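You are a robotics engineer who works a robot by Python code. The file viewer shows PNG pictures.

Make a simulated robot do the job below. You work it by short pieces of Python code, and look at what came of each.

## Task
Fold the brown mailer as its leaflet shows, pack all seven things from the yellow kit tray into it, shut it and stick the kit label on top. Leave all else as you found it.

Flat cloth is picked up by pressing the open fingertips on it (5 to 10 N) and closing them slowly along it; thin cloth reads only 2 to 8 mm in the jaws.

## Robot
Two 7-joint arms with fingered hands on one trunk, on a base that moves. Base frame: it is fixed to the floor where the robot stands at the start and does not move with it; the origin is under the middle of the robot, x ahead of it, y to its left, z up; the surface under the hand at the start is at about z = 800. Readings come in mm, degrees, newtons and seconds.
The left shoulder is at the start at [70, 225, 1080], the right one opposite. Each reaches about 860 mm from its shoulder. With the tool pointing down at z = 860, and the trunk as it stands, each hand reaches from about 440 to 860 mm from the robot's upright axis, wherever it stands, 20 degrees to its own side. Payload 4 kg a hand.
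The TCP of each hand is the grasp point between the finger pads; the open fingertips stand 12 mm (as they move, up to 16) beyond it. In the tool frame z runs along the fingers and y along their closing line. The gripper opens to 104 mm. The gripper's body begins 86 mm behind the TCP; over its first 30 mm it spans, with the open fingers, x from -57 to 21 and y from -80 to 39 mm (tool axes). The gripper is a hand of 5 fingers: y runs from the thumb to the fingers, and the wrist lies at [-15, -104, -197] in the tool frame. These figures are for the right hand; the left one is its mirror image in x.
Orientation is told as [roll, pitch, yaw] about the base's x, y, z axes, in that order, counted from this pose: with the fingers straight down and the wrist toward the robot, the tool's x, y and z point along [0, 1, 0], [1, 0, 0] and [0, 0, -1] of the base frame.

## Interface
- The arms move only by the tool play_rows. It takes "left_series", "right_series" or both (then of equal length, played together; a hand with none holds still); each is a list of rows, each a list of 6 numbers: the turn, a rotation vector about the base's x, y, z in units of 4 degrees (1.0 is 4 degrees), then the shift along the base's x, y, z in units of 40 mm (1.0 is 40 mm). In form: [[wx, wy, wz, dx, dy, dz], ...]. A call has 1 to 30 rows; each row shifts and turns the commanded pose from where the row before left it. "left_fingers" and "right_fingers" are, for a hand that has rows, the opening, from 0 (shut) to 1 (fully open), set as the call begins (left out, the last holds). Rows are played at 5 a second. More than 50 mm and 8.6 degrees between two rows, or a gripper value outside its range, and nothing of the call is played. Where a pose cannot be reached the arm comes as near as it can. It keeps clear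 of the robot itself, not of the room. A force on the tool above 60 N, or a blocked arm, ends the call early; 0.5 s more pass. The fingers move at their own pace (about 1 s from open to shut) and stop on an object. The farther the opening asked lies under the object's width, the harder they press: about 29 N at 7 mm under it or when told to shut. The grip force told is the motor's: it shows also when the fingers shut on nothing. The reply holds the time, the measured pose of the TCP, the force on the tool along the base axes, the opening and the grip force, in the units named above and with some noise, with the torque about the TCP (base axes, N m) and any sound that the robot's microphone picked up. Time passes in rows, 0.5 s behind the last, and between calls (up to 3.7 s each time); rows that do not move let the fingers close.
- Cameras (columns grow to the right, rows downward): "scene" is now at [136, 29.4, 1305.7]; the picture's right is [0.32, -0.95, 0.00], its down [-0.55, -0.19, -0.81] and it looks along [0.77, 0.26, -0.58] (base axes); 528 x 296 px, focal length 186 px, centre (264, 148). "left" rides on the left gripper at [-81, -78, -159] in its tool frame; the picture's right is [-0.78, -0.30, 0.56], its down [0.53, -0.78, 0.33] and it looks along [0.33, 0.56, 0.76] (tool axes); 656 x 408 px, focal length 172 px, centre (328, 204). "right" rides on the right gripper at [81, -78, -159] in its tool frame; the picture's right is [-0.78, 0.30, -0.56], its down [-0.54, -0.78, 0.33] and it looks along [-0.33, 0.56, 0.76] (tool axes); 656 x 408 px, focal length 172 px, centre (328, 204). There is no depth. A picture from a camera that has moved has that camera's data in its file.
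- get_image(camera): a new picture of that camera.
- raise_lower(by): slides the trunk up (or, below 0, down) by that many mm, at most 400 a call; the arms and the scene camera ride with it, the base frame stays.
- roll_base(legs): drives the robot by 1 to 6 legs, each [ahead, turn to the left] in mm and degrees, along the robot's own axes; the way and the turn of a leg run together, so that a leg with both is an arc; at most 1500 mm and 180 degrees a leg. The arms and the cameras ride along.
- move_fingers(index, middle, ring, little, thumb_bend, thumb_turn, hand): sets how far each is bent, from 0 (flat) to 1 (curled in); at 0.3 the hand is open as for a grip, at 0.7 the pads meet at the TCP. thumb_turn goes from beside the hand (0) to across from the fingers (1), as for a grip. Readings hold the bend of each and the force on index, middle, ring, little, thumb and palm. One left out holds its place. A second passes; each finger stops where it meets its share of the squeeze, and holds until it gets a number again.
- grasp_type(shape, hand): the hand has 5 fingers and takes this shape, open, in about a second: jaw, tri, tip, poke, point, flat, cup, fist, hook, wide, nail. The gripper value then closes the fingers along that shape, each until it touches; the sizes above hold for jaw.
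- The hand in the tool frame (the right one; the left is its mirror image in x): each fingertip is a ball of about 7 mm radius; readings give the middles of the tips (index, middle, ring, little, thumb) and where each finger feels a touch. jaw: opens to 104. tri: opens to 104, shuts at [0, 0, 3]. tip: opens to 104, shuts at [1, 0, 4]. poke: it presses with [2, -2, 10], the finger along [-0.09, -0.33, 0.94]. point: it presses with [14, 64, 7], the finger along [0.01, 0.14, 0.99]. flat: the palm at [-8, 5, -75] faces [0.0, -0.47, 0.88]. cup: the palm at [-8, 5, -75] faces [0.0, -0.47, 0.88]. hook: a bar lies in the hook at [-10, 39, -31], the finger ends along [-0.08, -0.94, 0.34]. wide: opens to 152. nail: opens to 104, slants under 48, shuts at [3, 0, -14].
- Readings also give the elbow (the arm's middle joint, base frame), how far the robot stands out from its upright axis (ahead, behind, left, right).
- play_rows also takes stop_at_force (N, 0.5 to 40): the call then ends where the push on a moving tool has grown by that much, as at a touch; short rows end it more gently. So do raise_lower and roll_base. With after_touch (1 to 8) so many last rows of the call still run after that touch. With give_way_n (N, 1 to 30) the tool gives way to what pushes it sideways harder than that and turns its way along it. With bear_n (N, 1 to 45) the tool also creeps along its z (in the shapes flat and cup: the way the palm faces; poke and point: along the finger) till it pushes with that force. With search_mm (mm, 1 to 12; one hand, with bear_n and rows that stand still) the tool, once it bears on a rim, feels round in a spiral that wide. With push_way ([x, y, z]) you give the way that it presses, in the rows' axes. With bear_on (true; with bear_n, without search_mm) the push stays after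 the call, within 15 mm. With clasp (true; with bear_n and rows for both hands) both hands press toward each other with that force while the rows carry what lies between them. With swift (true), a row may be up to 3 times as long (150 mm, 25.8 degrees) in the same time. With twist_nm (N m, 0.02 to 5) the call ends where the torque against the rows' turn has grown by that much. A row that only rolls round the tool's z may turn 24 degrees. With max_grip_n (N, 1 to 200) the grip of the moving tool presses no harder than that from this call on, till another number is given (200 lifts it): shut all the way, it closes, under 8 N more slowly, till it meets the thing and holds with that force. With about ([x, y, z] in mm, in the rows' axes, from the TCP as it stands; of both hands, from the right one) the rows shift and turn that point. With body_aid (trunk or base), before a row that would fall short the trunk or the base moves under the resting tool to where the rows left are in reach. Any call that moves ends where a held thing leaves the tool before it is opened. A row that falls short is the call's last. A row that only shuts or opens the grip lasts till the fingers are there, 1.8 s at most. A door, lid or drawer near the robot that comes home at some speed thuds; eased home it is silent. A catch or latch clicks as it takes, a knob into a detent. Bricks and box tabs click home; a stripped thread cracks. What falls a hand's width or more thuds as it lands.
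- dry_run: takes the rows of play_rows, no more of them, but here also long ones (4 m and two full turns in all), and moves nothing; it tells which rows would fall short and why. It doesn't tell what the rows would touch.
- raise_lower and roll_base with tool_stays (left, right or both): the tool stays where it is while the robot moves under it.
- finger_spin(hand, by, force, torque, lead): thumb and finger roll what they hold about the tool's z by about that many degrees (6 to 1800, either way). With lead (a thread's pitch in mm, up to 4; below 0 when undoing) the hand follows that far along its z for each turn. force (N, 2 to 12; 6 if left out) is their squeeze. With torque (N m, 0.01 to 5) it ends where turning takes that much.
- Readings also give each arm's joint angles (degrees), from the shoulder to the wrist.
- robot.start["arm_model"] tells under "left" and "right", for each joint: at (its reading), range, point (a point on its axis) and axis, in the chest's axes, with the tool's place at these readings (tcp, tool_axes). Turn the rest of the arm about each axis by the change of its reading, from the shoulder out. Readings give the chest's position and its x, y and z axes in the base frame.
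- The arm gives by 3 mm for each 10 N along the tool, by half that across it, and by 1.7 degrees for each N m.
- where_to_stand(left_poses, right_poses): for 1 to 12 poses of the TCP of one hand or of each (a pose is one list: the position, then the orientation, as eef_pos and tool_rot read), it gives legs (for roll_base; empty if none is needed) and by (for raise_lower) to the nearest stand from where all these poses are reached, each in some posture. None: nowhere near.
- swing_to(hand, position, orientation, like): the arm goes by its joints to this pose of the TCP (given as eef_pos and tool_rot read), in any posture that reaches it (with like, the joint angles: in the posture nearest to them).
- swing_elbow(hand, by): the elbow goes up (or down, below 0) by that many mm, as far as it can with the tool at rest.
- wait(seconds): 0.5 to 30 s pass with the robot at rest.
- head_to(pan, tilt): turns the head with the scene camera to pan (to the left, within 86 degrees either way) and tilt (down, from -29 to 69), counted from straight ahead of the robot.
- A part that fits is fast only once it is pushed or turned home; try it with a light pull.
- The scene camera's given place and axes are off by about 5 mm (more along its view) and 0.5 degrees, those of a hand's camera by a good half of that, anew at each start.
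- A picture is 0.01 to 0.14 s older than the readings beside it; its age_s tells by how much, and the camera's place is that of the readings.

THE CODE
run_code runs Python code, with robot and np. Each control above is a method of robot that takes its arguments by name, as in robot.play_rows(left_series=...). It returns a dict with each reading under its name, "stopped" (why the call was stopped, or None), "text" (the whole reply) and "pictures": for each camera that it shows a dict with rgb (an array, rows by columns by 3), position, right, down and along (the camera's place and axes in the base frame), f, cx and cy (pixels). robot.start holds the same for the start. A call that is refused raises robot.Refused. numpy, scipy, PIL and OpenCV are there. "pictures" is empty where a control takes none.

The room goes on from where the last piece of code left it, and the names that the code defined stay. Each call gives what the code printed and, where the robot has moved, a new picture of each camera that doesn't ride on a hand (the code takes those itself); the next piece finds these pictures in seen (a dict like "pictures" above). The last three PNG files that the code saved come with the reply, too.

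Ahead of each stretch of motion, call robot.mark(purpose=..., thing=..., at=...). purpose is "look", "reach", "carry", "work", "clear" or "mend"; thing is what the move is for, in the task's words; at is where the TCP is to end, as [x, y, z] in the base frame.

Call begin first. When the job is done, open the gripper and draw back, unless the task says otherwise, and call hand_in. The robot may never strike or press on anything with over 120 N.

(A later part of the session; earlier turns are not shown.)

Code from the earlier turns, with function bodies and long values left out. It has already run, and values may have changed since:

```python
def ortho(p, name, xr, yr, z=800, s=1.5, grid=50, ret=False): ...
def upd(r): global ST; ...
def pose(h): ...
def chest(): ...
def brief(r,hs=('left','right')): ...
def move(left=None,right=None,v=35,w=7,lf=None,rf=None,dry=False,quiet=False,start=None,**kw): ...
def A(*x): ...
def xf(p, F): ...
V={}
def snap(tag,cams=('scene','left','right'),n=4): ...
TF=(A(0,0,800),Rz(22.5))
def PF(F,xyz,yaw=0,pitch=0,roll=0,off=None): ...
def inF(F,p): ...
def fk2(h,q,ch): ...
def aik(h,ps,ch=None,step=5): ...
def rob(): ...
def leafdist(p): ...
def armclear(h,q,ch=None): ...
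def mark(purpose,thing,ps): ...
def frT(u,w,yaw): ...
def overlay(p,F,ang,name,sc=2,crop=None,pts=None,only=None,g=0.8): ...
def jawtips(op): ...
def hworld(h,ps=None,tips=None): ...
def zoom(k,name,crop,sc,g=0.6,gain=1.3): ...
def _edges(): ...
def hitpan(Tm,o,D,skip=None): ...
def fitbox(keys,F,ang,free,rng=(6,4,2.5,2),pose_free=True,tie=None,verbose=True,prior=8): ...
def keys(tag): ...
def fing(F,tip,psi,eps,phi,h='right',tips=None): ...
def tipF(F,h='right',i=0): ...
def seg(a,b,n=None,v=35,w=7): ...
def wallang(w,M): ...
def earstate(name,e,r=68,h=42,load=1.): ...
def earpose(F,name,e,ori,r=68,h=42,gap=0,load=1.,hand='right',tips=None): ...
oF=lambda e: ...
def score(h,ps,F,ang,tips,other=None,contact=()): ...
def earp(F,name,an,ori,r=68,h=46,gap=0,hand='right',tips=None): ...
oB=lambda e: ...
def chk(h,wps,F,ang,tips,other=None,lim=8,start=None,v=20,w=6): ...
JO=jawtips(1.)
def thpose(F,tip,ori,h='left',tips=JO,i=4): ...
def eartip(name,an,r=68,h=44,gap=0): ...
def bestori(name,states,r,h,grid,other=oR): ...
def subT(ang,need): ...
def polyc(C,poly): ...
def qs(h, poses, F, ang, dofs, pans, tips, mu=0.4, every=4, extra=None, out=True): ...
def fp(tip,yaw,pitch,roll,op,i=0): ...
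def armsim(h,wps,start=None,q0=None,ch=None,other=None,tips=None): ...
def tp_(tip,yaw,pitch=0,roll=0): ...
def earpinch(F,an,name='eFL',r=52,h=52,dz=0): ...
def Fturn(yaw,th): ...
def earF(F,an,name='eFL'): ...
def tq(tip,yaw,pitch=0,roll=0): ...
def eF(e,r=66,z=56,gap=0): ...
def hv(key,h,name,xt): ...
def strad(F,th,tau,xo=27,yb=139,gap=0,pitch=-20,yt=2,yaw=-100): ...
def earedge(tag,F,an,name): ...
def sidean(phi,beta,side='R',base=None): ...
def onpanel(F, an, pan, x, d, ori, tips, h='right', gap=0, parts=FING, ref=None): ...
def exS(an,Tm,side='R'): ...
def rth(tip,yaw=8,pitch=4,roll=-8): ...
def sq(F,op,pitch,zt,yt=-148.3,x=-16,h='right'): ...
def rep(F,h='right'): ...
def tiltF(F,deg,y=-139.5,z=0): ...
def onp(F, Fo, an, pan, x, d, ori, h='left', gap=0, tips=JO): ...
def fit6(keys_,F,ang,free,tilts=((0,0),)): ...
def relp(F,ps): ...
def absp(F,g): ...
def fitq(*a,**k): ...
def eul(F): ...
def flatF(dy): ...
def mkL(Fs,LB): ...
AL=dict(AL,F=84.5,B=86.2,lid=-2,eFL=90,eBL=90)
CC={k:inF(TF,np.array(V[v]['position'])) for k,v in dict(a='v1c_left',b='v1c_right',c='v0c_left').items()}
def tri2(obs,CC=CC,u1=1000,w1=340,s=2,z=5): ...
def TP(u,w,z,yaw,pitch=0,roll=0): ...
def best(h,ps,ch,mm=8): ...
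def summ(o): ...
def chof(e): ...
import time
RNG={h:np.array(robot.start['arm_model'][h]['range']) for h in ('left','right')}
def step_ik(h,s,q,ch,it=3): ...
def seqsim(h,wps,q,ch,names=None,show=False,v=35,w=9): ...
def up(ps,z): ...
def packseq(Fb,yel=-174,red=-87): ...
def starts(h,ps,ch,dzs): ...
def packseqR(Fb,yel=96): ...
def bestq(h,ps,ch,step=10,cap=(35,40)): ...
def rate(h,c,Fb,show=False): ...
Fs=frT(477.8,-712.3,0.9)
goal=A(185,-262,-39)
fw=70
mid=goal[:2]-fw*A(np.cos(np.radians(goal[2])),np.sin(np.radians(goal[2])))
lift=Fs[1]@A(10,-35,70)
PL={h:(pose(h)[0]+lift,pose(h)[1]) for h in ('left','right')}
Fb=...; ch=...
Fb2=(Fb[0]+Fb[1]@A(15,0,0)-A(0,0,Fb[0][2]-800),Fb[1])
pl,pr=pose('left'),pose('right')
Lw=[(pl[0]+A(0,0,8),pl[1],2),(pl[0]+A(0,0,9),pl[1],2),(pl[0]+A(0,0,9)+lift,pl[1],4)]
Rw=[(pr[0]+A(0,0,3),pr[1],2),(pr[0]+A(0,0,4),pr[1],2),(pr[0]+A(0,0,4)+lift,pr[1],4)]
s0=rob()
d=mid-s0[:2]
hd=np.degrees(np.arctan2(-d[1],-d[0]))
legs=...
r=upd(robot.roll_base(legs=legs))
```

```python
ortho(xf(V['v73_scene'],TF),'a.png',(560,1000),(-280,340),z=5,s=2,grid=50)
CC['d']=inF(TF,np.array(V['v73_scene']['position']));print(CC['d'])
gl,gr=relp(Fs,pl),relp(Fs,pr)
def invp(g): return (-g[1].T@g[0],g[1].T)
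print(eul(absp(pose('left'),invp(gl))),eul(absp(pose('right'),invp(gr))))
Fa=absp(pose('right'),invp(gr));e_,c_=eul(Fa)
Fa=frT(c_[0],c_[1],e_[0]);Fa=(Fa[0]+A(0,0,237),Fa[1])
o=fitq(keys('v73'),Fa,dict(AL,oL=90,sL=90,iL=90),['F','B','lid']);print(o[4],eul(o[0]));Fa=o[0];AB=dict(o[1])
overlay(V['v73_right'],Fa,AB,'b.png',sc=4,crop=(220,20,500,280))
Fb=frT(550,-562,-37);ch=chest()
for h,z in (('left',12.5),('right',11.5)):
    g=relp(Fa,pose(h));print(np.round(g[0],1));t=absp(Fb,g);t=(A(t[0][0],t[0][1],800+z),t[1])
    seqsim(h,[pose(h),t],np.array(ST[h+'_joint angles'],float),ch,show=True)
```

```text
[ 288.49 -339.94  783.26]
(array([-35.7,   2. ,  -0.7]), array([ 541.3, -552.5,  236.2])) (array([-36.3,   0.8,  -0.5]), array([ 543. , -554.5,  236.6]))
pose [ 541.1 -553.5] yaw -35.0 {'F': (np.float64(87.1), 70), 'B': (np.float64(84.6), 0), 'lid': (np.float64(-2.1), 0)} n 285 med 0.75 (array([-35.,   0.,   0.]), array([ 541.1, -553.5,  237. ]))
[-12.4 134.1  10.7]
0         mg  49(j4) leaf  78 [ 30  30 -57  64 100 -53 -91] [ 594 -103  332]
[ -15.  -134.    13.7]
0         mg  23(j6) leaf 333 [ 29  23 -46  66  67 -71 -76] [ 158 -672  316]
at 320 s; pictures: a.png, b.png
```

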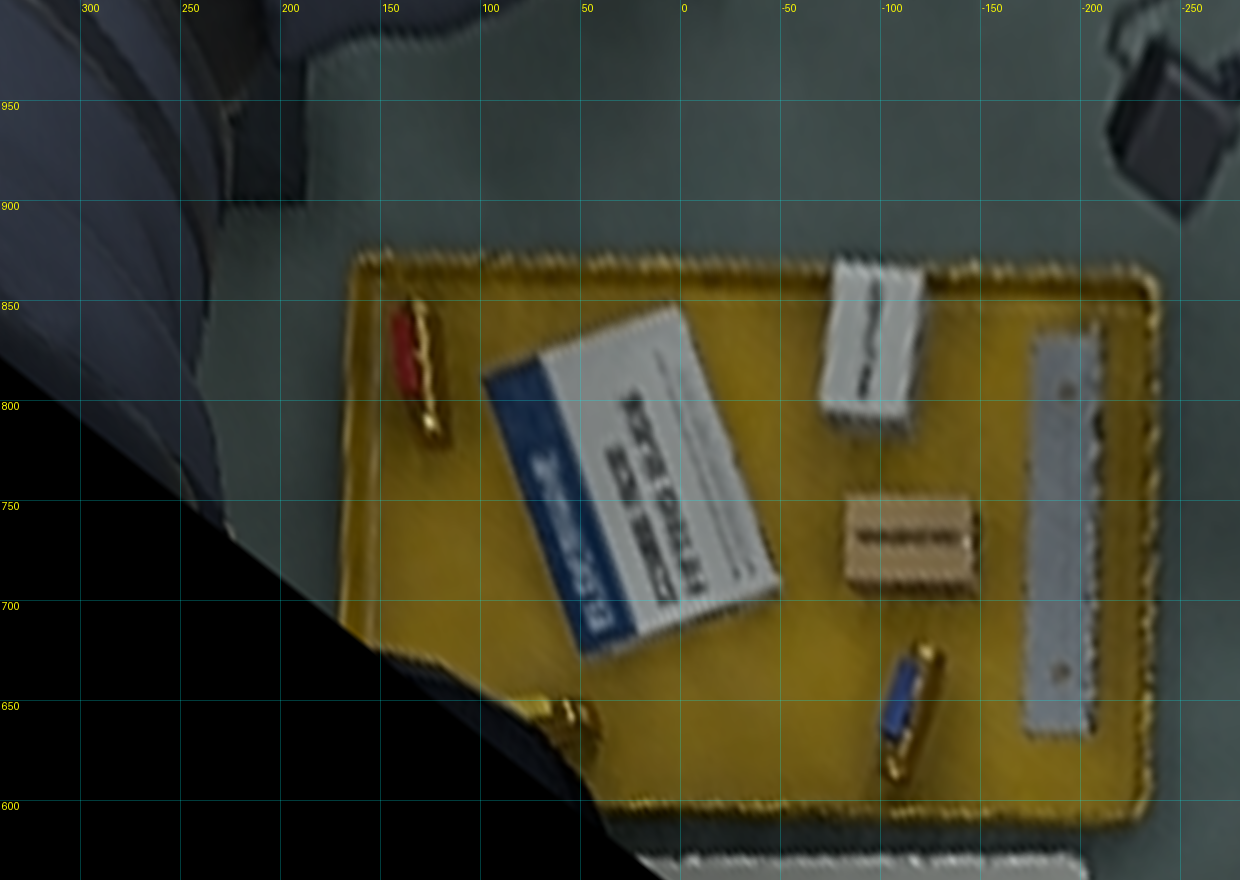

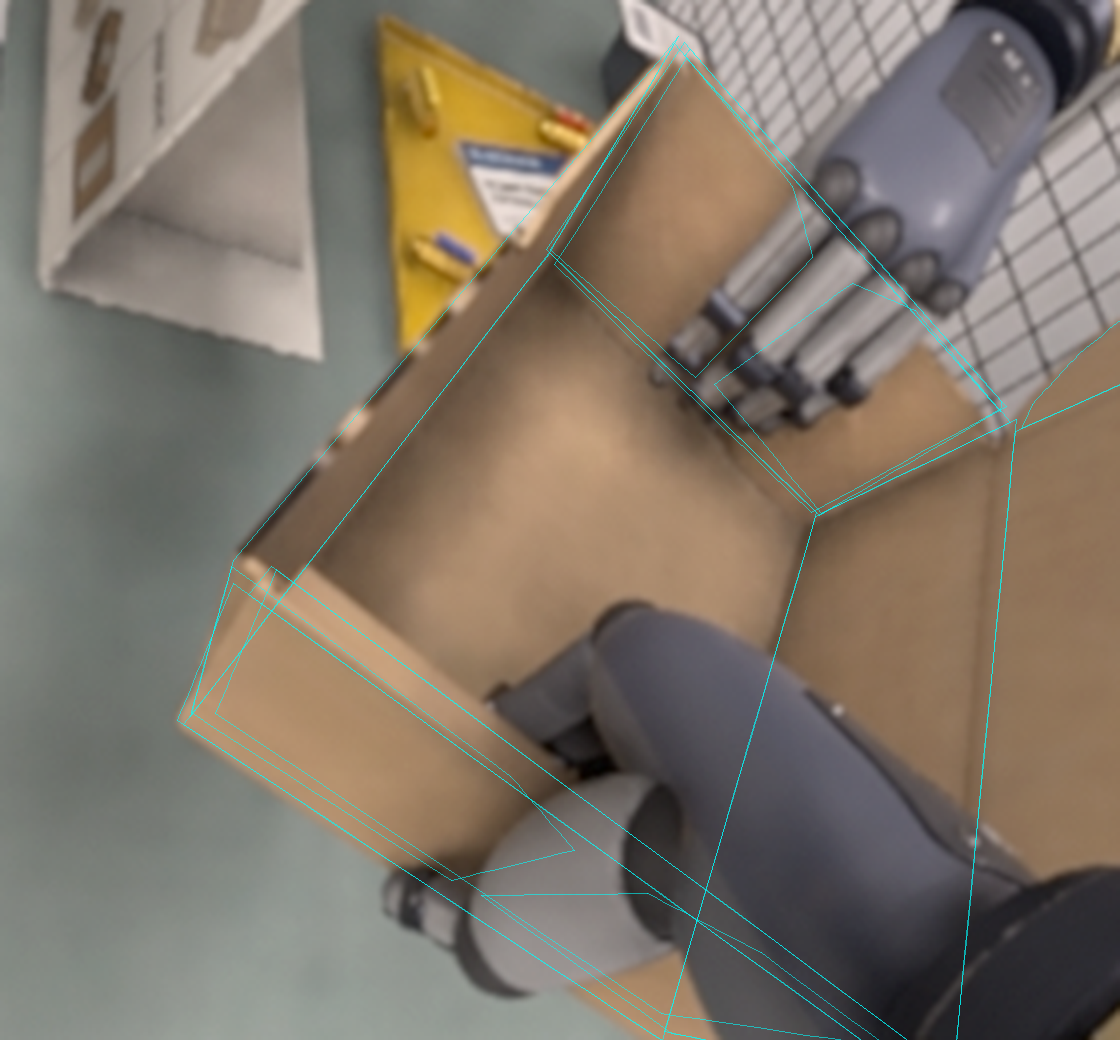

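```python
T={}
for h,z in (('left',12.0),('right',12.0)):
    g=relp(Fa,pose(h));t=absp(Fb,g);T[h]=(A(t[0][0],t[0][1],800+z),t[1])
mark('carry','folded mailer: set it down beside the kit tray',T['left'])
r=move(left=[(*up(T['left'],40),5),(*up(T['left'],20),1),(*T['left'],2)],right=[(*up(T['right'],40),5),(*up(T['right'],20),1),(*T['right'],2)])
if not r['stopped']:
    pl,pr=pose('left'),pose('right')
    Lo=PF(Fb,(-20,150,125),-85,-5);Ro=PF(Fb,(-20,-240,150),92,0)
    mark('clear','folded mailer: let go of its side walls',Lo)
    r=move(left=[(pl[0]+A(0,0,3),pl[1],2),(pl[0]+A(0,0,20),pl[1],1),(*PF(Fb,(-14,136,100),-90,-6),2),(*Lo,3)],right=[(pr[0]+A(0,0,3),pr[1],2),(pr[0]+A(0,0,20),pr[1],1),(*PF(Fb,(-15,-136,102),97,5),2),(*Ro,3)],lf=.45,rf=.45)
snap('v74')
o=fitq(keys('v74'),Fb,AB,['F','B','lid']);print(o[4]);Fb=o[0];AB=dict(o[1])
overlay(V['v74_scene'],Fb,AB,'a.png',sc=6,crop=(180,100,350,230))
overlay(V['v74_left'],Fb,AB,'b.png',sc=2)
overlay(V['v74_right'],Fb,AB,'c.png',sc=2)
print(ST['left_joint angles'],ST['right_joint angles'])
```

```text
t 321.7 stopped: None
left pos [739.5, -174.0, 816.3] rot [0.4, -10.2, -105.8] F [-2.0, 0.2, 0.2] T [0.49, -0.49, -0.52] open 8.5 grip 28.9 ff [10.3, 2.5, 4.4, 10.2, 26.9, 0.0] elb [583.1, 133.1, 1132.8]
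right pos [668.5, -433.1, 816.0] rot [4.8, 8.4, 80.7] F [1.2, -1.0, 2.6] T [0.15, -0.01, 0.04] open 9.4 grip 29.1 ff [23.4, 3.6, 3.1, 0.0, 22.8, 0.1] elb [398.5, -562.1, 1120.7]
  >> left_touch: [[-6.6, 6.1, 1.5], [11.4, 4.5, 0.5], [28.6, 5.1, -0.9], [49.2, 15.4, -68.2], [0.5, -4.1, 2.6]]
  >> right_touch: [[3.0, 3.8, 3.0], [-11.4, 3.4, 1.1], [-26.6, 1.3, -1.3], -, [-1.1, -5.4, 2.1]]
  >> left joints allow a turn about the tool's z of: [110.0, -40.0]
  >> right joints allow a turn about the tool's z of: [130.0, -70.0]
t 324.3 stopped: None
left pos [740.8, -157.8, 923.1] rot [-0.6, -5.5, -99.4] F [-0.4, 0.4, 0.0] T [-0.01, 0.0, -0.01] open 47.0 grip 0.0 ff [0.0, 0.1, 0.0, 0.1, 0.0, 0.0] elb [595.7, 198.8, 1182.6]
right pos [643.2, -537.0, 949.4] rot [-0.1, 0.4, 77.3] F [-0.4, 0.0, 0.5] T [-0.02, -0.01, -0.01] open 47.9 grip 0.1 ff [0.0, 0.1, 0.0, 0.0, 0.1, 0.0] elb [324.2, -648.4, 1166.5]
  >> left joints allow a turn about the tool's z of: [150.0, -170.0]
  >> right joints allow a turn about the tool's z of: [190.0, -130.0]
pose [ 543.3 -558.3] yaw -37.1 {'F': (np.float64(87.4), 91), 'B': (np.float64(83.4), 0), 'lid': (np.float64(3.3), 0)} n 476 med 0.53
[33.9, 44.1, -58.9, 91.2, 89.2, -52.1, -60.0] [23.7, 44.1, -31.3, 87.3, 84.4, -78.9, -76.8]
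at 324 s; pictures: scene, a.png, b.png, c.png
```

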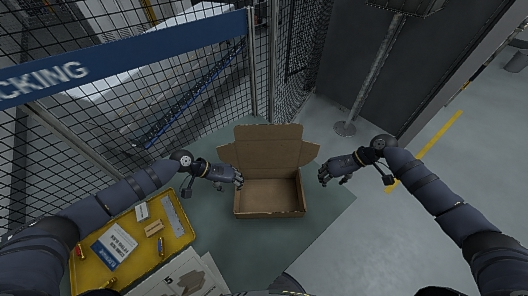

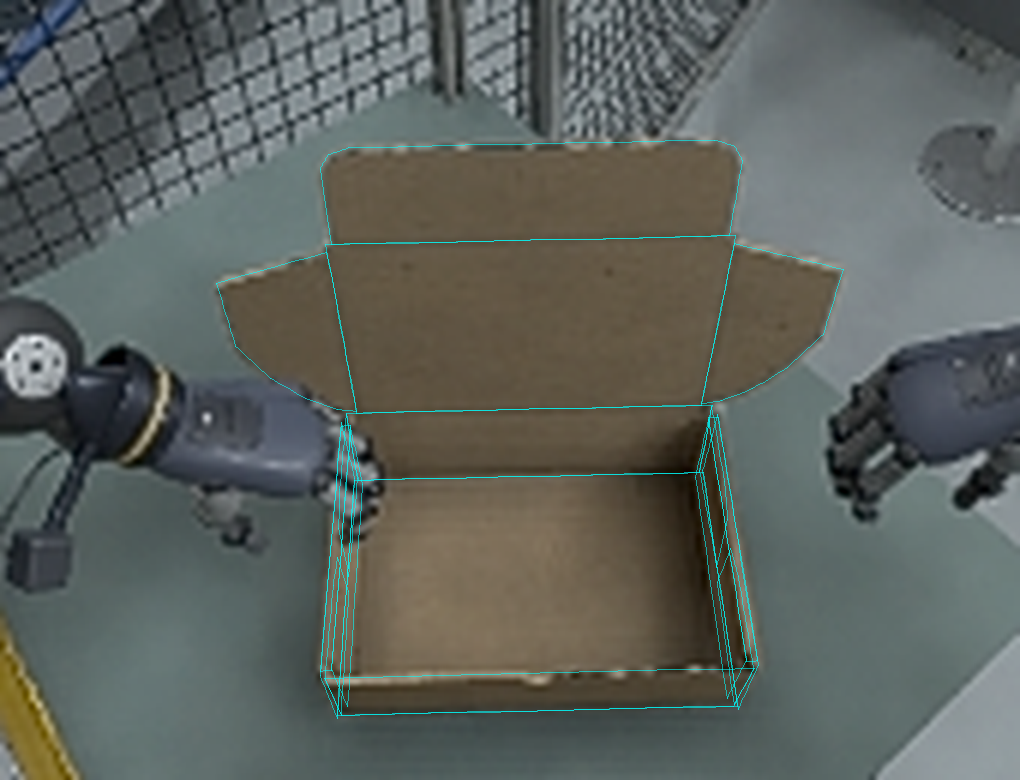

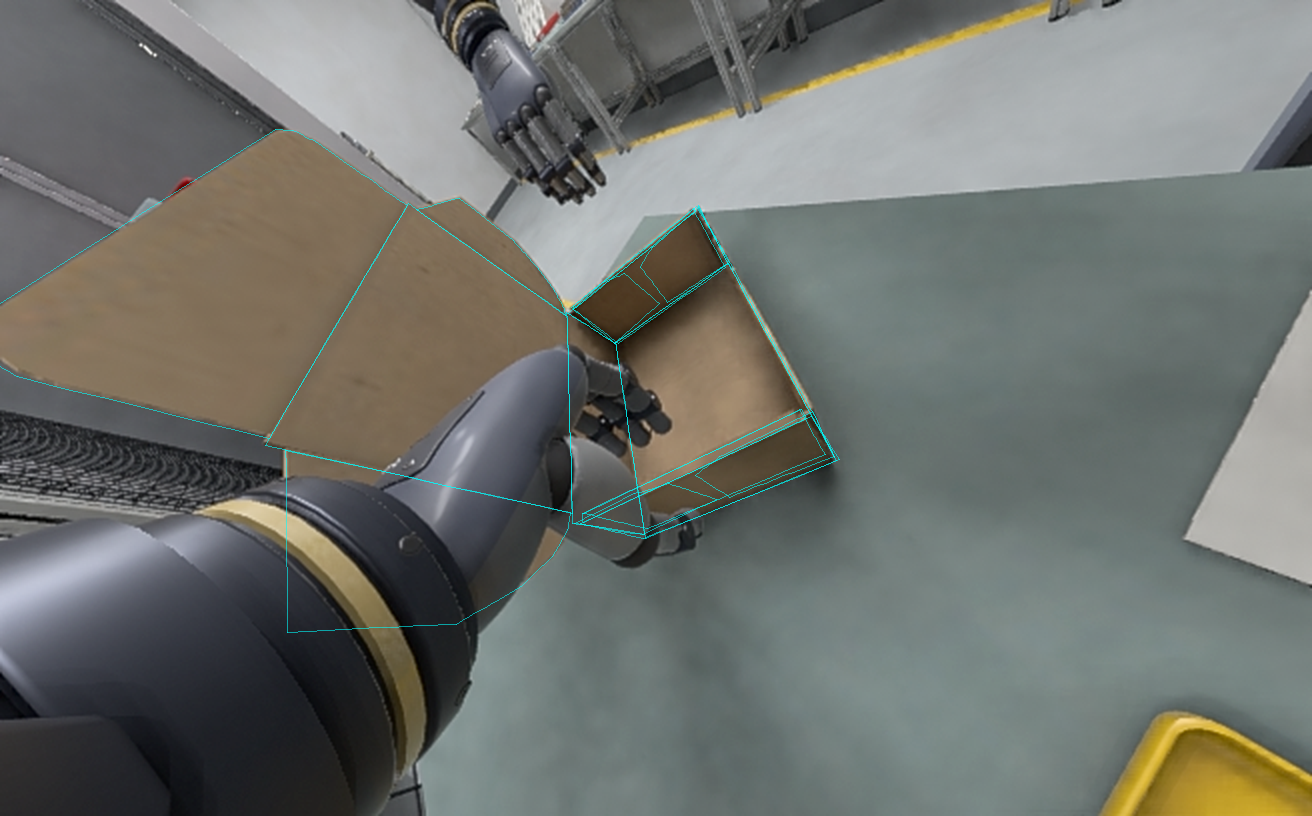

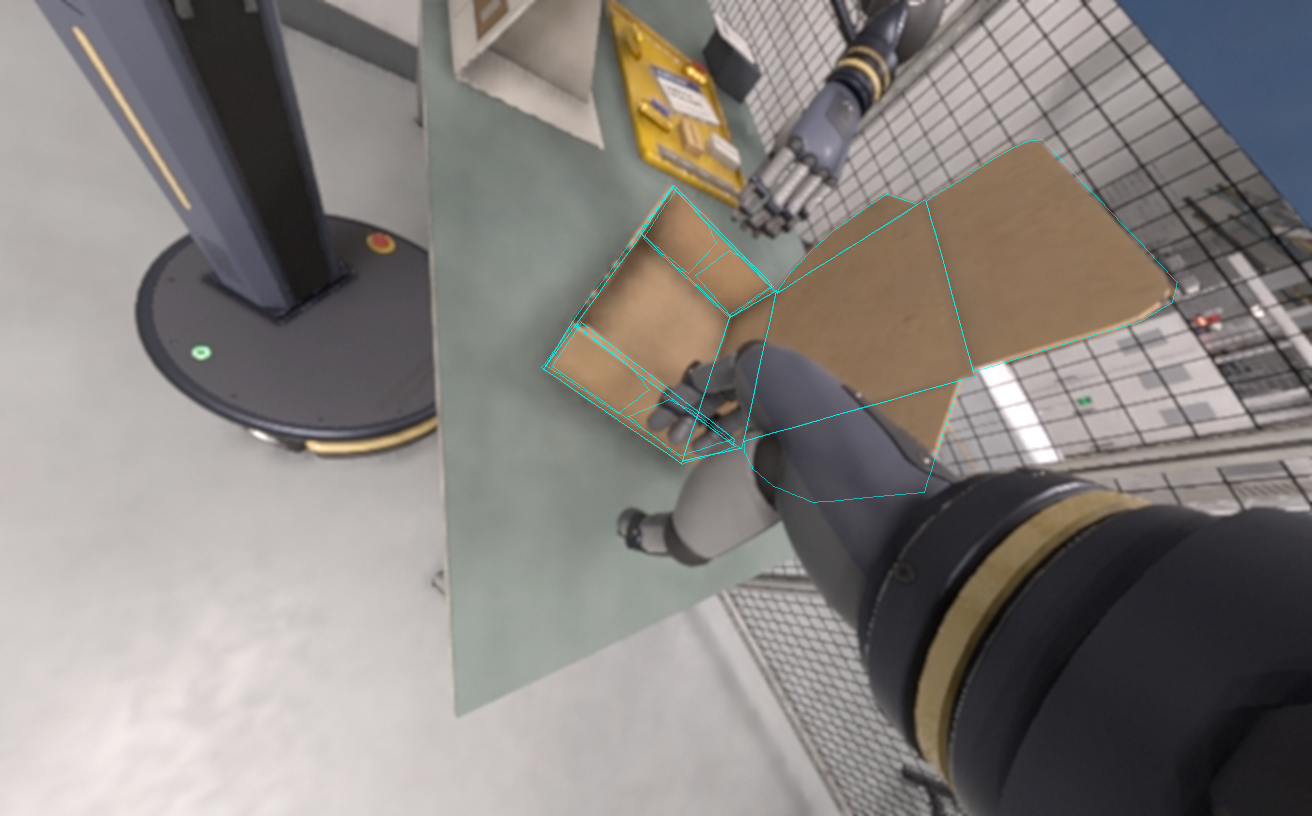

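```python
ch=chest();qL=np.array(ST['left_joint angles'],float)
def packseq2(Fb,items):
    W=[pose('left')];N=['start']
    for n,g,p in items:
        W+=[up(g,100),g,up(g,125),up(p,125),p,up(p,125)];N+=[n+' pre',n,n+' up',n+' over',n+' put',n+' out']
    return W,N
items=[('bk',TP(757,21,12,-71),PF(Fb,(3,30,14),0)),('brk',TP(735,-192,12,-91),PF(Fb,(40,5,20),0,-5)),('blue',TP(644,-118,14,-105),PF(Fb,(-20,-70,14),-90,-8)),('white',TP(819,-102,14,-97),PF(Fb,(-20,68,22),-90)),('brown',TP(723,-117,14,-93),PF(Fb,(-20,68,44),-90))]
W,N=packseq2(Fb,items)
print(seqsim('left',W,qL,ch,N,show=True)[:3])
```

```text
bk pre    mg -30(j5) leaf  98 [ -28   91  -38   78  194  -33 -132] [586 130 569]
bk        mg -16(j5) leaf 126 [ -13   70  -39   59  165  -37 -119] [553 126 460]
bk up     mg -49(j5) leaf 142 [ -41   99  -33   82  213  -36 -143] [609 109 605]
bk over   mg -204(j5) leaf  35 [  36   20  -75  100  364  -81 -284] [ 585 -165  331]
bk put    mg -198(j5) leaf   6 [  31   16  -78   80  357  -64 -279] [ 552 -173  308]
bk out    mg -200(j5) leaf  15 [  36   20  -75  100  364  -81 -284] [ 584 -165  331]
brk pre   mg -362(j5) leaf  56 [  80   73 -135   92  525  -17 -466] [649  59 551]
brk       mg -376(j5) leaf 145 [  53   64 -115   75  540  -20 -485] [650  27 479]
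brk up    mg -373(j5) leaf 142 [  90   76 -143   96  519  -18 -459] [645  68 569]
brk over  mg -400(j5) leaf  68 [  73   10 -121   92  564   69 -426] [ 646 -283  480]
brk put   mg -397(j5) leaf 112 [  61    4 -125   73  556   59 -422] [ 605 -292  414]
brk out   mg -400(j5) leaf 127 [  73   10 -121   92  564   69 -426] [ 646 -283  480]
blue pre  mg -395(j5) leaf  12 [  53   87 -112  102  509  -24 -474] [595 122 558]
blue      mg -369(j5) leaf  77 [  40   74 -108   86  533  -23 -498] [619  82 497]
blue up   mg -364(j5) leaf  73 [  62   91 -116  106  501  -26 -466] [583 134 571]
blue over mg -330(j5) leaf  25 [  68   16 -111   81  465  -21 -403] [ 655 -248  459]
blue put  mg -309(j5) leaf  90 [  50    9  -99   57  473  -26 -431] [ 593 -250  369]
blue out  mg -306(j5) leaf 113 [  68   16 -111   81  465  -21 -403] [ 655 -248  459]
white pre mg -346(j5) leaf  77 [  45   74  -89   64  510  -48 -469] [629  74 506]
white     mg -354(j5) leaf 169 [  37   59  -86   41  518  -52 -481] [632  22 435]
white up  mg -352(j5) leaf 189 [  48   77  -90   68  508  -48 -466] [625  84 523]
white over mg -340(j5) leaf  92 [  68   34 -107   91  457  -31 -405] [ 686 -149  472]
white put mg -301(j5) leaf 116 [  54   27 -103   73  465  -29 -424] [ 650 -168  404]
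white out mg -298(j5) leaf 117 [  69   34 -108   91  458  -31 -405] [ 687 -151  475]
brown pre mg -349(j5) leaf  70 [  41   84  -94   91  513  -27 -467] [603 113 544]
brown     mg -363(j5) leaf 136 [  32   72  -91   74  527  -28 -483] [615  78 479]
brown up  mg -360(j5) leaf 133 [  46   88  -96   94  508  -28 -461] [595 122 560]
brown over mg -335(j5) leaf  71 [  65   35 -103   91  455  -33 -404] [ 683 -143  462]
brown put mg -296(j5) leaf 116 [  56   29 -101   77  460  -30 -418] [ 657 -159  413]
brown out mg -294(j5) leaf 117 [  66   35 -103   91  455  -33 -404] [ 683 -144  464]
(np.float64(-399.6874552542357), np.float64(6.442439447318556), ('brk over', np.int64(5)))
at 324 s; pictures: none, as the robot has not moved
```

```python
def margin(h,q):
    mg=np.minimum(q-RNG[h][:,0],RNG[h][:,1]-q);mg[3]=min(q[3]-12,154-q[3]);return mg.min()
def jpath(h,q0,q1,ch,n=14):
    return [(q0+(q1-q0)*t,)+tuple(fk2(h,q0+(q1-q0)*t,ch)[:2]) for t in np.linspace(0,1,n+1)]
def boxdist(P,F,ang):
    # distance of points to the open box (solid body up to the rim) and to the upright lid with its flaps
    L=(np.atleast_2d(P)-F[0])@F[1]
    d1=np.linalg.norm(np.maximum(np.abs(L-A(0,0,43))-A(99,140,43),0),axis=1)
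    d2=np.linalg.norm(np.maximum(np.abs(L-A(112,0,212))-A(16,201,128),0),axis=1)
    return np.minimum(d1,d2)
def swingcheck(h,q0,q1,ch,item=None,tips=None):
    lf=bx=zm=999;dev=0;p0=fk2(h,q0,ch)[0];p1=fk2(h,q1,ch)[0];tilt=0
    for q,p,R in jpath(h,q0,q1,ch):
        lf=min(lf,armclear(h,q,ch)[0]);n,C,r=hworld(h,(p,R),tips if tips is not None else JO)
        if item is not None:
            X=p+item@R.T;C=np.r_[C,X];r=np.r_[r,np.zeros(len(X))];lf=min(lf,min(leafdist(x) for x in X))
        bx=min(bx,(boxdist(C,Fb,AB)-r).min());zm=min(zm,(C[:,2]-r).min()-800)
        t=np.clip((p-p0)@(p1-p0)/((p1-p0)@(p1-p0)+1e-9),0,1);dev=max(dev,np.linalg.norm(p-p0-t*(p1-p0)));tilt=max(tilt,np.degrees(np.arccos(-R[2,2])))
    return lf,bx,zm,dev,tilt
def plan_swing(h,q0,ps,then=(),item=None,ch=None,top=3,tips=None,zmin=45,verbose=True):
    ch=ch or chest();out=[]
    for m,q,el,wr in aik(h,ps,ch,step=6)[0]:
        if q[5]>-15 or margin(h,q)<8: continue
        c=armclear(h,q,ch)[0];M=margin(h,q);j6=-q[5]
        if c<20: continue
        if then:
            M2,C2,_,q2=seqsim(h,[ps]+list(then),q.copy(),ch,v=45,w=12);M=min(M,M2);c=min(c,C2);j6=min(j6,-q2[5])
        lf,bx,zm,dev,tilt=swingcheck(h,q0,q,ch,item,tips)
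        sc=min(M,30)+min(min(c,lf),70)/2+min(j6,35)/2+2*min(bx,20)+2*min(zm-zmin,0)-np.abs(q-q0).max()/12-dev/25-tilt/6
        out.append((sc,q,M,c,lf,bx,zm,dev,tilt,inF(TF,el)))
    out.sort(key=lambda x:-x[0])
    if verbose:
        for o in out[:top]: print('  sc %.0f'%o[0],np.round(o[1]).astype(int),'mg %.0f leaf %.0f/%.0f box %.0f zmin %.0f dev %.0f tilt %.0f'%o[2:9],np.round(o[9]).astype(int))
    return out[0][1] if out else None
def cub(a,b,c0,c1): return np.array([[x,y,z] for x in (-a,0,a) for y in (-b,0,b) for z in (c0,c1)],float)
items=[('bk',TP(757,21,12,-71),PF(Fb,(3,30,14),0),cub(74,53,0,9)),('brk',TP(735,-192,12,-91),PF(Fb,(40,5,20),0,-5),cub(99,19,0,10)),('blue',TP(644,-118,14,-105),PF(Fb,(-20,-70,14),-90,-8),cub(35,12,-15,12)),('yel',TP(634,68,14,-174),PF(Fb,(-20,-26,22),-90),cub(35,12,-15,12)),('red',TP(813,122,14,93),PF(Fb,(-20,16,22),-90),cub(35,12,-15,12)),('white',TP(819,-102,14,-97),PF(Fb,(-20,68,22),-90),cub(37,22,-10,12)),('brown',TP(723,-117,14,-93),PF(Fb,(-20,68,44),-90),cub(22,31,-10,12))]
q=qL.copy();t0=time.time()
for n,g,p,it in items:
    print(n,'pre');q=plan_swing('left',q,up(g,100),[g,up(g,130)],top=1)
    q=seqsim('left',[up(g,100),g,up(g,130)],q,ch)[3]
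    print(n,'over');q=plan_swing('left',q,up(p,135),[p,up(p,125)],item=it,top=1)
    q=seqsim('left',[up(p,135),p,up(p,125)],q,ch)[3]
print(time.time()-t0)
```

```text
bk pre
  sc 87 [-41  55  25  78 108 -53 -82] mg 18 leaf 46/57 box 20 zmin 49 dev 49 tilt 12 [460 158 433]
bk over
  sc -132 [  68   19 -112  102   23  -74  107] mg 30 leaf 83/21 box -10 zmin -27 dev 117 tilt 45 [ 661 -236  459]
brk pre
  sc 20 [-13  51  -2  92  85 -57 -64] mg 51 leaf 24/47 box -9 zmin 45 dev 64 tilt 29 [514  95 378]
brk over
  sc 8 [  71   12 -116   94   22  -72  110] mg 27 leaf 103/51 box -8 zmin 34 dev 88 tilt 31 [ 649 -270  469]
blue pre
  sc -7 [-33  41  20 102  83 -72 -84] mg 31 leaf -6/-18 box -9 zmin 44 dev 114 tilt 34 [418 122 367]
blue over
  sc 57 [  70   17 -111   82  103  -21  -41] mg 32 leaf 90/-9 box 25 zmin 88 dev 60 tilt 31 [ 659 -247  465]
yel pre
  sc 0 [ 57  13 116  85 -91 -89 119] mg 24 leaf 102/117 box -9 zmin 89 dev 745 tilt 65 [ 638 -210  402]
yel over
  sc 11 [  76   18 -117   86   98  -24  -31] mg 29 leaf 126/102 box -1 zmin 118 dev 771 tilt 72 [ 671 -244  499]
red pre
  sc 11 [ 47   9  97  74 -78 -55  53] mg 31 leaf 75/103 box -8 zmin 89 dev 694 tilt 63 [ 604 -213  362]
red over
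  sc 6 [ 42  26 -69  90  71 -56 -40] mg 42 leaf 68/114 box -17 zmin 118 dev 536 tilt 40 [ 621 -150  364]
white pre
  sc 61 [  2  48   8  64  85 -78 -91] mg 26 leaf 61/63 box -2 zmin 69 dev 68 tilt 4 [549  54 365]
white over
  sc 101 [ 37  32 -61  93  73 -60 -47] mg 47 leaf 65/70 box 15 zmin 92 dev 55 tilt 3 [ 617 -110  358]
brown pre
  sc 63 [-21  42  19  90  82 -71 -78] mg 42 leaf 2/10 box 12 zmin 74 dev 35 tilt 8 [458  97 352]
brown over
  sc 87 [ 46  35 -74  93  80 -51 -44] mg 52 leaf 106/22 box 35 zmin 100 dev 36 tilt 10 [ 646 -113  393]
26.434927225112915
at 324 s; pictures: none, as the robot has not moved
```

```python
def packseq3(items,zc=130):
    W=[];N=[]
    for n,g,p in items:
        W+=[up(g,100),g,up(g,zc),up(p,zc),p,up(p,125)];N+=[n+' pre',n,n+' up',n+' over',n+' put',n+' out']
    return W,N
items=[('bk',TP(757,21,12,-71),PF(Fb,(8,30,14),-90)),('brk',TP(735,-192,12,-91),PF(Fb,(40,5,20),0,-5)),('blue',TP(644,-118,14,-105),PF(Fb,(-20,-70,14),-90,-8)),('yel',TP(634,68,14,-174),PF(Fb,(-20,-26,22),-90)),('red',TP(813,122,14,93),PF(Fb,(-20,16,22),-90)),('white',TP(819,-102,14,-97),PF(Fb,(-20,68,22),-90)),('brown',TP(723,-117,14,-93),PF(Fb,(-20,68,44),-90))]
W,N=packseq3(items)
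sol=[s for s in aik('left',W[0],ch,step=10)[0] if s[1][5]>0 and s[0]>15]
for s in sol:
    o=seqsim('left',W,s[1].copy(),ch,N,v=45,w=12);print(np.round(s[1]).astype(int),np.round(inF(TF,s[2])).astype(int),round(o[0]),round(o[1]),o[2])
s=min(sol,key=lambda s:abs(s[2][2]-800-540))
seqsim('left',W,s[1].copy(),ch,N,show=True)
print(robot.dry_run(left_series=[[0,0,0,0,0,0.1]])['text'])
```

```text
[ -24   36   42   78 -101   76   99] [431  95 342] -51 -37 ('brk over', np.int64(5))
[-29  41  37  78 -93  70 100] [434 117 365] -47 -30 ('brk over', np.int64(5))
[-34  46  32  78 -86  63 100] [441 136 390] -44 -34 ('brk over', np.int64(5))
[-38  51  28  78 -77  57  99] [452 151 417] -45 -38 ('brk over', np.int64(7))
[-43  57  24  78 -68  51  97] [466 161 444] -49 -44 ('brk over', np.int64(7))
[-47  62  19  78 -58  45  93] [483 167 470] -54 -44 ('brk over', np.int64(7))
[ 64  29 129  78 125  95  24] [ 678 -139  451] -41 71 ('brk over', np.int64(5))
[ 59  26 124  78 133 100  28] [ 664 -149  424] -40 71 ('brk over', np.int64(2))
[  -2   22   63   78 -131   99   88] [459 -13 284] -57 -52 ('brk over', np.int64(5))
[  -8   25   58   78 -123   94   92] [447  15 292] -57 -50 ('brk over', np.int64(5))
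[ -13   28   52   78 -116   88   95] [438  43 305] -56 -46 ('brk over', np.int64(5))
[ -19   32   47   78 -108   82   98] [433  70 322] -54 -50 ('brk over', np.int64(5))
bk        mg  27(j1) leaf  67 [-24  54   2  59 -60  48  82] [493 125 401]
bk up     mg   9(j1) leaf  87 [-57  65  28  82 -55  44  95] [484 177 499]
bk over   mg   8(j1) leaf  71 [  35   21  -53   84 -113   66  130] [ 589 -159  334]
bk put    mg  37(j2) leaf  34 [  31   14  -54   61 -110   55  112] [ 555 -185  313]
bk out    mg  39(j2) leaf  44 [  35   21  -53   83 -113   66  129] [ 588 -160  333]
brk pre   mg  40(j7) leaf  76 [ -5  67 -25  92 -79  40 115] [565 110 447]
brk       mg  60(j4) leaf  80 [ -1  54 -28  75 -80  41 101] [548  72 381]
brk up    mg  54(j7) leaf 101 [ -7  72 -23  96 -77  39 118] [570 119 472]
brk over  mg -52(j7) leaf -45 [  13   -1  -41   93 -201   72  224] [ 434 -192  266]
brk put   mg -62(j7) leaf -22 [  12   -2  -42   73 -206   54  234] [ 427 -195  265]
brk out   mg -58(j7) leaf -21 [  13   -1  -41   92 -201   71  224] [ 433 -192  265]
blue pre  mg -47(j7) leaf -46 [ -5  87 -51 102 -39  25  72] [585 129 550]
blue      mg  57(j4) leaf  77 [ -3  72 -52  86 -45  29  69] [570 116 465]
blue up   mg  48(j4) leaf  73 [ -7  92 -50 106 -34  25  71] [589 129 582]
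blue over mg  33(j7) leaf  26 [  36   14  -61   81 -112   55  134] [ 570 -197  327]
blue put  mg  29(j2) leaf  10 [  32    6  -61   57 -104   46  111] [ 529 -221  308]
blue out  mg  32(j2) leaf  22 [  36   14  -61   81 -112   54  134] [ 571 -197  327]
yel pre   mg  41(j7) leaf  49 [ -1  89 -57  85 -61  65  20] [586 130 559]
yel       mg  48(j6) leaf 131 [  1  73 -57  68 -68  67  17] [577 113 472]
yel up    mg  49(j6) leaf 102 [ -2  94 -56  89 -58  65  20] [588 130 590]
yel over  mg  34(j7) leaf  53 [  35   17  -58   86 -118   64  138] [ 577 -182  328]
yel put   mg  34(j2) leaf  23 [  31   11  -60   66 -115   52  122] [ 544 -199  309]
yel out   mg  34(j7) leaf  35 [  35   16  -59   85 -118   63  138] [ 576 -182  328]
red pre   mg  17(j6) leaf  73 [  28   80  -74   74 -119   69  -39] [605 105 519]
red       mg  41(j4) leaf 170 [  25   66  -75   56 -121   62  -41] [611  66 450]
red up    mg  43(j6) leaf 186 [  29   84  -73   79 -119   72  -39] [600 115 541]
red over  mg  15(j6) leaf  83 [  36   23  -59   89 -113   62  136] [ 596 -149  339]
red put   mg  39(j7) leaf  42 [  31   17  -61   69 -111   52  120] [ 563 -168  315]
red out   mg  36(j7) leaf  56 [  36   23  -60   88 -113   61  136] [ 596 -150  338]
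white pre mg  37(j7) leaf  87 [  9  67 -31  64 -61  58  84] [590  88 448]
white     mg  26(j4) leaf 113 [ 17  52 -33  41 -65  61  71] [593  30 388]
white up  mg  35(j4) leaf 125 [  7  71 -29  69 -59  58  87] [590 101 470]
white over mg  40(j7) leaf  93 [  34   31  -57   92 -109   62  132] [ 607 -110  348]
white put mg  44(j7) leaf  56 [  30   24  -59   73 -107   53  116] [ 575 -132  321]
white out mg  41(j7) leaf  70 [  34   30  -58   91 -109   61  131] [ 606 -111  347]
brown pre mg  40(j7) leaf  70 [-14  80 -30  90 -48  32  87] [575 131 515]
brown     mg  55(j1) leaf 115 [ -6  64 -34  74 -56  38  82] [555 106 428]
brown up  mg  46(j1) leaf 133 [-20  87 -27  95 -41  30  86] [583 131 551]
brown over mg  40(j7) leaf  73 [  33   30  -55   92 -110   64  131] [ 600 -111  342]
brown put mg  45(j7) leaf  56 [  29   24  -56   77 -109   56  119] [ 576 -125  321]
brown out mg  42(j7) leaf  66 [  32   29  -55   91 -110   63  130] [ 599 -111  340]
every row is in reach
left fingertips at the last pose, as now bent (base frame): [[730.0, -188.0, 926.0], [747.0, -191.0, 926.0], [764.0, -194.0, 930.0], [778.0, -197.0, 942.0], [746.0, -129.0, 921.0]]
at 324 s; pictures: scene
```

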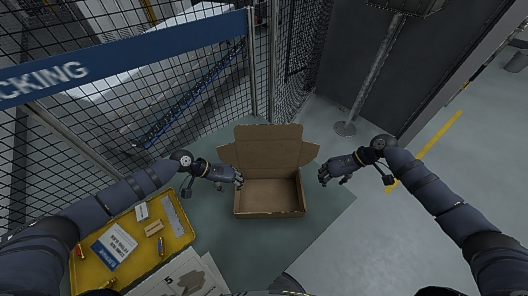

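```python
def lst(nm,ps,h='left',mm=15,cc=45,step=12,ch_=None):
    ch_=ch_ or chest();print(nm)
    for m,q,el,wr in aik(h,ps,ch_,step=step)[0]:
        if q[5]>-10: continue
        M=margin(h,q);c=armclear(h,q,ch_)[0]
        if M>=mm and c>=cc: print('    ',np.round(q).astype(int),'mg %.0f leaf %.0f'%(M,c),np.round(inF(TF,el)).astype(int))
for nm,ps in [('bk109',TP(757,21,12,109)),('brk89',TP(735,-192,12,89)),('red93',TP(813,122,14,93)),('yel96',TP(634,68,14,96)),('blue75',TP(644,-118,14,75)),('brown-3',TP(723,-117,14,-3)),('white83',TP(819,-102,14,83)),('box0',PF(Fb,(10,0,14),0)),('box0 high',PF(Fb,(10,0,140),0)),('box90',PF(Fb,(-10,0,20),90))]: lst(nm,ps)
```

```text
bk109
     [  3  51 -25  69  36 -92 150] mg 22 leaf 76 [553  58 373]
     [  9  57 -40  69  46 -87 155] mg 17 leaf 110 [576  62 398]
     [  59    4  124   69 -116  -41   91] mg 23 leaf 140 [ 616 -263  405]
     [  53    0  115   69 -104  -48   88] mg 23 leaf 107 [ 593 -267  379]
     [ 47  -2 104  69 -93 -55  87] mg 21 leaf 73 [ 569 -263  355]
brk89
red93
     [ -2  47  -1  56  17 -78 117] mg 37 leaf 50 [532  58 356]
     [ -1  52 -13  56  26 -76 123] mg 39 leaf 75 [546  69 377]
     [  2  57 -26  56  35 -73 128] mg 42 leaf 102 [562  76 398]
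     [  8  62 -42  56  44 -69 132] mg 40 leaf 129 [580  77 419]
     [ 17  65 -61  56  53 -65 137] mg 35 leaf 156 [599  72 438]
     [ 30  67 -83  56  62 -60 140] mg 32 leaf 176 [617  62 456]
     [  44   66 -106   56   71  -55  143] mg 29 leaf 194 [635  47 471]
     [  55   64 -127   56   81  -49  144] mg 20 leaf 207 [651  27 482]
     [  56   21  130   56 -121  -30   75] mg 17 leaf 156 [ 649 -171  405]
     [  52   18  121   56 -107  -35   70] mg 26 leaf 133 [ 633 -178  383]
     [ 46  15 112  56 -95 -41  68] mg 35 leaf 109 [ 615 -178  362]
     [ 41  14 102  56 -85 -47  68] mg 37 leaf 85 [ 596 -174  343]
     [ 36  13  93  56 -75 -53  70] mg 36 leaf 60 [ 578 -164  325]
yel96
     [ 54  -4 131  96 -64 -25  32] mg 16 leaf 77 [ 575 -292  380]
blue75
brown-3
     [-13  63 -40  99  -6 -47 103] mg 53 leaf 61 [536 116 422]
     [  4  68 -63  99  -7 -48 116] mg 55 leaf 78 [575 101 446]
     [ 28  70 -94  99  -8 -50 128] mg 44 leaf 88 [610  78 468]
     [  52   67 -124   99   -8  -51  140] mg 23 leaf 93 [642  46 486]
white83
     [ 15  36 -24  64  12 -93 128] mg 22 leaf 49 [562 -29 328]
     [ 19  42 -37  64  22 -91 134] mg 24 leaf 79 [584 -19 349]
     [ 25  46 -51  64  32 -88 140] mg 27 leaf 111 [605 -15 372]
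     [ 33  49 -67  64  42 -84 145] mg 27 leaf 139 [626 -17 396]
     [ 43  51 -85  64  51 -79 150] mg 22 leaf 165 [646 -26 420]
     [  52   50 -103   64   60  -74  153] mg 19 leaf 186 [663 -41 442]
     [  61   48 -120   64   69  -68  156] mg 16 leaf 203 [677 -62 462]
     [  64   -5  127   64 -136  -32   94] mg 18 leaf 155 [ 600 -312  431]
     [  59   -8  116   64 -120  -38   87] mg 15 leaf 131 [ 579 -316  407]
box0
     [ 42  11 -95  75   5 -64  93] mg 34 leaf 46 [ 576 -225  341]
     [  50   10 -106   75   11  -63  102] mg 33 leaf 69 [ 593 -246  367]
     [  56    7 -117   75   16  -62  110] mg 30 leaf 92 [ 602 -271  393]
     [  62    3 -127   75   22  -59  118] mg 20 leaf 112 [ 604 -297  420]
box0 high
     [ 37  15 -73  98   4 -84  74] mg 31 leaf 48 [ 573 -194  328]
     [ 46  17 -84  98  10 -83  83] mg 32 leaf 82 [ 605 -207  360]
     [ 55  17 -94  98  17 -80  92] mg 35 leaf 113 [ 629 -225  397]
     [  64   15 -105   98   23  -77  101] mg 38 leaf 139 [ 644 -247  436]
     [  72   12 -115   98   28  -73  110] mg 32 leaf 161 [ 651 -272  476]
     [  80    8 -125   98   33  -69  118] mg 22 leaf 177 [ 647 -299  514]
box90
at 324 s; pictures: none, as the robot has not moved
```

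```python
def packseq4(items,zc=130):
    W=[];N=[]
    for k,(n,g,p) in enumerate(items):
        W+=[up(g,90),g,up(g,zc),up(p,zc),p,up(p,120)];N+=[n+' pre',n,n+' up',n+' over',n+' put',n+' out']
    return W,N
B0=lambda x,y,z,yaw=0,pt=0:PF(Fb,(x,y,z),yaw,pt)
S1=[('bk',TP(757,21,12,109),B0(12,25,14)),('brk',TP(735,-192,12,-91),B0(40,5,20,0,-5)),('red',TP(813,122,14,93),B0(-3,-85,14)),('white',TP(819,-102,14,-97),B0(-10,-8,22)),('brown',TP(723,-117,14,-3),B0(-10,-8,44)),('blue',TP(644,-118,14,-105),B0(-42,-85,14)),('yel',TP(634,68,14,-174),B0(-20,65,22,-90))]
S2=[('bk',TP(757,21,12,-71),B0(12,25,14))]+S1[1:]
for S in (S1,S2):
    W,N=packseq4(S)
    sol=[s for s in aik('left',W[0],ch,step=10)[0] if margin('left',s[1])>8 and abs(s[1][4])<100 and s[2][2]>1180]
    for s in sol:
        o=seqsim('left',W,s[1].copy(),ch,N,v=45,w=12);print(np.round(s[1]).astype(int),np.round(inF(TF,s[2])).astype(int),round(o[0]),round(o[1]),o[2])
    print()
```

```text
[  -5   58  -14   84   40 -103  151] [547  92 402] -50 19 ('brk pre', np.int64(4))
[ -1  64 -25  84  48 -98 156] [568  97 430] -50 27 ('brk pre', np.int64(4))
[  8  69 -41  84  55 -92 160] [588  95 458] -50 10 ('white pre', np.int64(4))
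[ 24  73 -64  84  62 -87 164] [609  88 485] -50 -3 ('blue up', np.int64(4))
[ 79   8 136  84  43  31 -88] [ 662 -270  507] -36 76 ('bk over', np.int64(2))
[ 74   4 129  84  57  36 -96] [ 645 -286  481] -32 63 ('brk over', np.int64(2))
[  69    0  121   84   68   42 -101] [ 626 -297  454] -71 76 ('bk over', np.int64(7))
[  63   -3  114   84   77   49 -104] [ 605 -301  426] -68 76 ('bk over', np.int64(7))
[ 57  -5 106  84 -95 -55  75] [ 585 -300  398] -51 76 ('bk over', np.int64(2))
[  57   -5  106   84   85   55 -105] [ 585 -300  398] -63 76 ('bk over', np.int64(7))

[-33  46  31  76  95 -62 -81] [444 134 389] 4 -43 ('yel', np.int64(7))
[-33  46  31  76 -85  62  99] [444 134 389] -41 -18 ('bk over', np.int64(5))
[-37  51  26  76 -77  56  98] [455 148 414] -41 -24 ('bk over', np.int64(7))
[-41  57  21  76 -67  50  95] [469 159 440] -50 -30 ('bk over', np.int64(4))
[-45  63  16  76 -57  44  91] [486 164 466] -394 43 ('bk over', np.int64(1))
[-48  68  11  76 -45  39  85] [506 165 490] -110 27 ('bk over', np.int64(1))
[-51  74   6  76 -30  35  77] [527 161 513] -75 43 ('bk over', np.int64(1))
[-52  80  -1  76 -14  33  66] [550 152 533] -50 116 ('bk up', np.int64(4))
[-44  86 -17  76   4  33  55] [573 139 550] -50 110 ('bk', np.int64(4))
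[  68   33  135   76  -62  -89 -159] [ 686 -122  469] -33 43 ('bk over', np.int64(3))
[  63   29  130   76  -54  -94 -155] [ 675 -136  443] -31 43 ('brk over', np.int64(2))
[  57   26  124   76  -46  -99 -151] [ 660 -147  417] -33 43 ('bk over', np.int64(2))
[  52   22  119   76  -37 -103 -146] [ 643 -152  391] -39 43 ('bk over', np.int64(2))
at 324 s; pictures: none, as the robot has not moved
```

```python
TIPS=lambda op: jawtips(op)
def plan_swing(h,q0,ps,then=(),item=None,ch=None,top=3,tips=None,zmin=45,verbose=True,step=6):
    ch=ch or chest();out=[]
    for m,q,el,wr in aik(h,ps,ch,step=step)[0]:
        if q[5]>-12 or margin(h,q)<8 or np.abs(q-q0).max()>215 or q[2]>70: continue
        c=armclear(h,q,ch)[0];M=margin(h,q);j6=-q[5]
        if c<15: continue
        if then:
            M2,C2,_,q2=seqsim(h,[ps]+list(then),q.copy(),ch,v=45,w=12);M=min(M,M2);c=min(c,C2);j6=min(j6,-q2[5])
        lf,bx,zm,dev,tilt=swingcheck(h,q0,q,ch,item,tips)
        sc=min(M,28)+min(min(c,lf),75)*.8+min(j6,35)/2+min(bx,20)+2*min(zm-zmin,0)-np.abs(q-q0).max()/12-dev/25-tilt/4
        out.append((sc,q,M,c,lf,bx,zm,dev,tilt,inF(TF,el)))
    out.sort(key=lambda x:-x[0])
    if verbose:
        for o in out[:top]: print('  sc %.0f'%o[0],np.round(o[1]).astype(int),'mg %.0f leaf %.0f/%.0f box %.0f zmin %.0f dev %.0f tilt %.0f'%o[2:9],np.round(o[9]).astype(int))
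    return out[0][1] if out else None
vv=cub(35,12,-15,12)
items=[('bk',TP(757,21,12,-71),B0(6,20,14,-90),cub(74,53,0,9)),('blue',TP(644,-118,14,-105),B0(-30,-72,14,-90,-8),vv),('yel',TP(634,68,14,-174),B0(-30,-22,22,-90),vv),('white',TP(819,-102,14,-97),B0(-30,35,22,-90),cub(37,22,-10,12)),('brown',TP(723,-117,14,-93),B0(-30,35,44,-90),cub(22,31,-10,12)),('brk',TP(735,-192,12,-91),B0(45,5,20,0,-8),cub(99,19,0,10)),('red',TP(813,122,14,93),B0(0,60,22,0),vv)]
q=qL.copy();t0=time.time()
for n,g,p,it in items:
    print(n,'pre');q=plan_swing('left',q,up(g,110),[g,up(g,140)],top=1,tips=TIPS(.45),step=9)
    q=seqsim('left',[up(g,110),g,up(g,140)],q,ch)[3]
    print(n,'over');q=plan_swing('left',q,up(p,140),[p,up(p,135)],item=it,top=1,tips=TIPS(.45),step=9)
    q=seqsim('left',[up(p,140),p,up(p,135)],q,ch)[3]
print(time.time()-t0)
```

```text
bk pre
  sc 84 [-51  65  21  79 125 -43 -88] mg 2 leaf 73/74 box 19 zmin 46 dev 56 tilt 14 [487 171 485]
bk over
  sc -37 [ 65  27 -97  85  93 -38 -42] mg 41 leaf 114/50 box -8 zmin -2 dev 98 tilt 27 [ 672 -185  451]
blue pre
  sc 47 [-35  45  19 104  86 -69 -82] mg 27 leaf 4/9 box 16 zmin 78 dev 41 tilt 21 [429 136 386]
blue over
  sc 41 [  66   18 -105   85   93  -25  -34] mg 33 leaf 82/1 box 25 zmin 96 dev 38 tilt 28 [ 657 -234  449]
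yel pre
  sc -43 [ -36   52   23   86   76 -105 -154] mg 8 leaf 43/18 box -9 zmin 17 dev 104 tilt 13 [460 147 415]
yel over
  sc 29 [ 62  24 -97  90  81 -38 -28] mg 39 leaf 100/27 box -8 zmin 38 dev 97 tilt 5 [ 662 -201  437]
white pre
  sc 90 [  1  57  -5  66 100 -69 -90] mg 26 leaf 83/97 box -1 zmin 67 dev 77 tilt 7 [563  81 405]
white over
  sc 110 [ 49  32 -78  94  76 -50 -38] mg 47 leaf 88/103 box 15 zmin 82 dev 58 tilt 6 [ 647 -135  395]
brown pre
  sc 83 [-30  69  -1  92 111 -44 -80] mg 27 leaf 75/69 box -4 zmin 59 dev 48 tilt 13 [531 144 469]
brown over
  sc 86 [ 56  33 -88  94  81 -43 -36] mg 49 leaf 110/63 box 5 zmin 67 dev 53 tilt 16 [ 664 -144  423]
brk pre
  sc 102 [ -1  72 -33  94 106 -35 -66] mg 56 leaf 98/80 box 5 zmin 77 dev 31 tilt 10 [579 111 472]
brk over
  sc -2 [  62   15 -105   94   13  -76  102] mg 32 leaf 77/78 box -9 zmin 9 dev 124 tilt 31 [ 642 -244  429]
red pre
  sc 62 [  80   79 -136   76   70  -62  145] mg 7 leaf 212/130 box -10 zmin 62 dev 128 tilt 8 [631  85 556]
red over
  sc 109 [  65   25 -108  106   20  -75  103] mg 35 leaf 73/124 box 17 zmin 91 dev 120 tilt 9 [ 669 -197  451]
14.019454717636108
at 324 s; pictures: none, as the robot has not moved
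```

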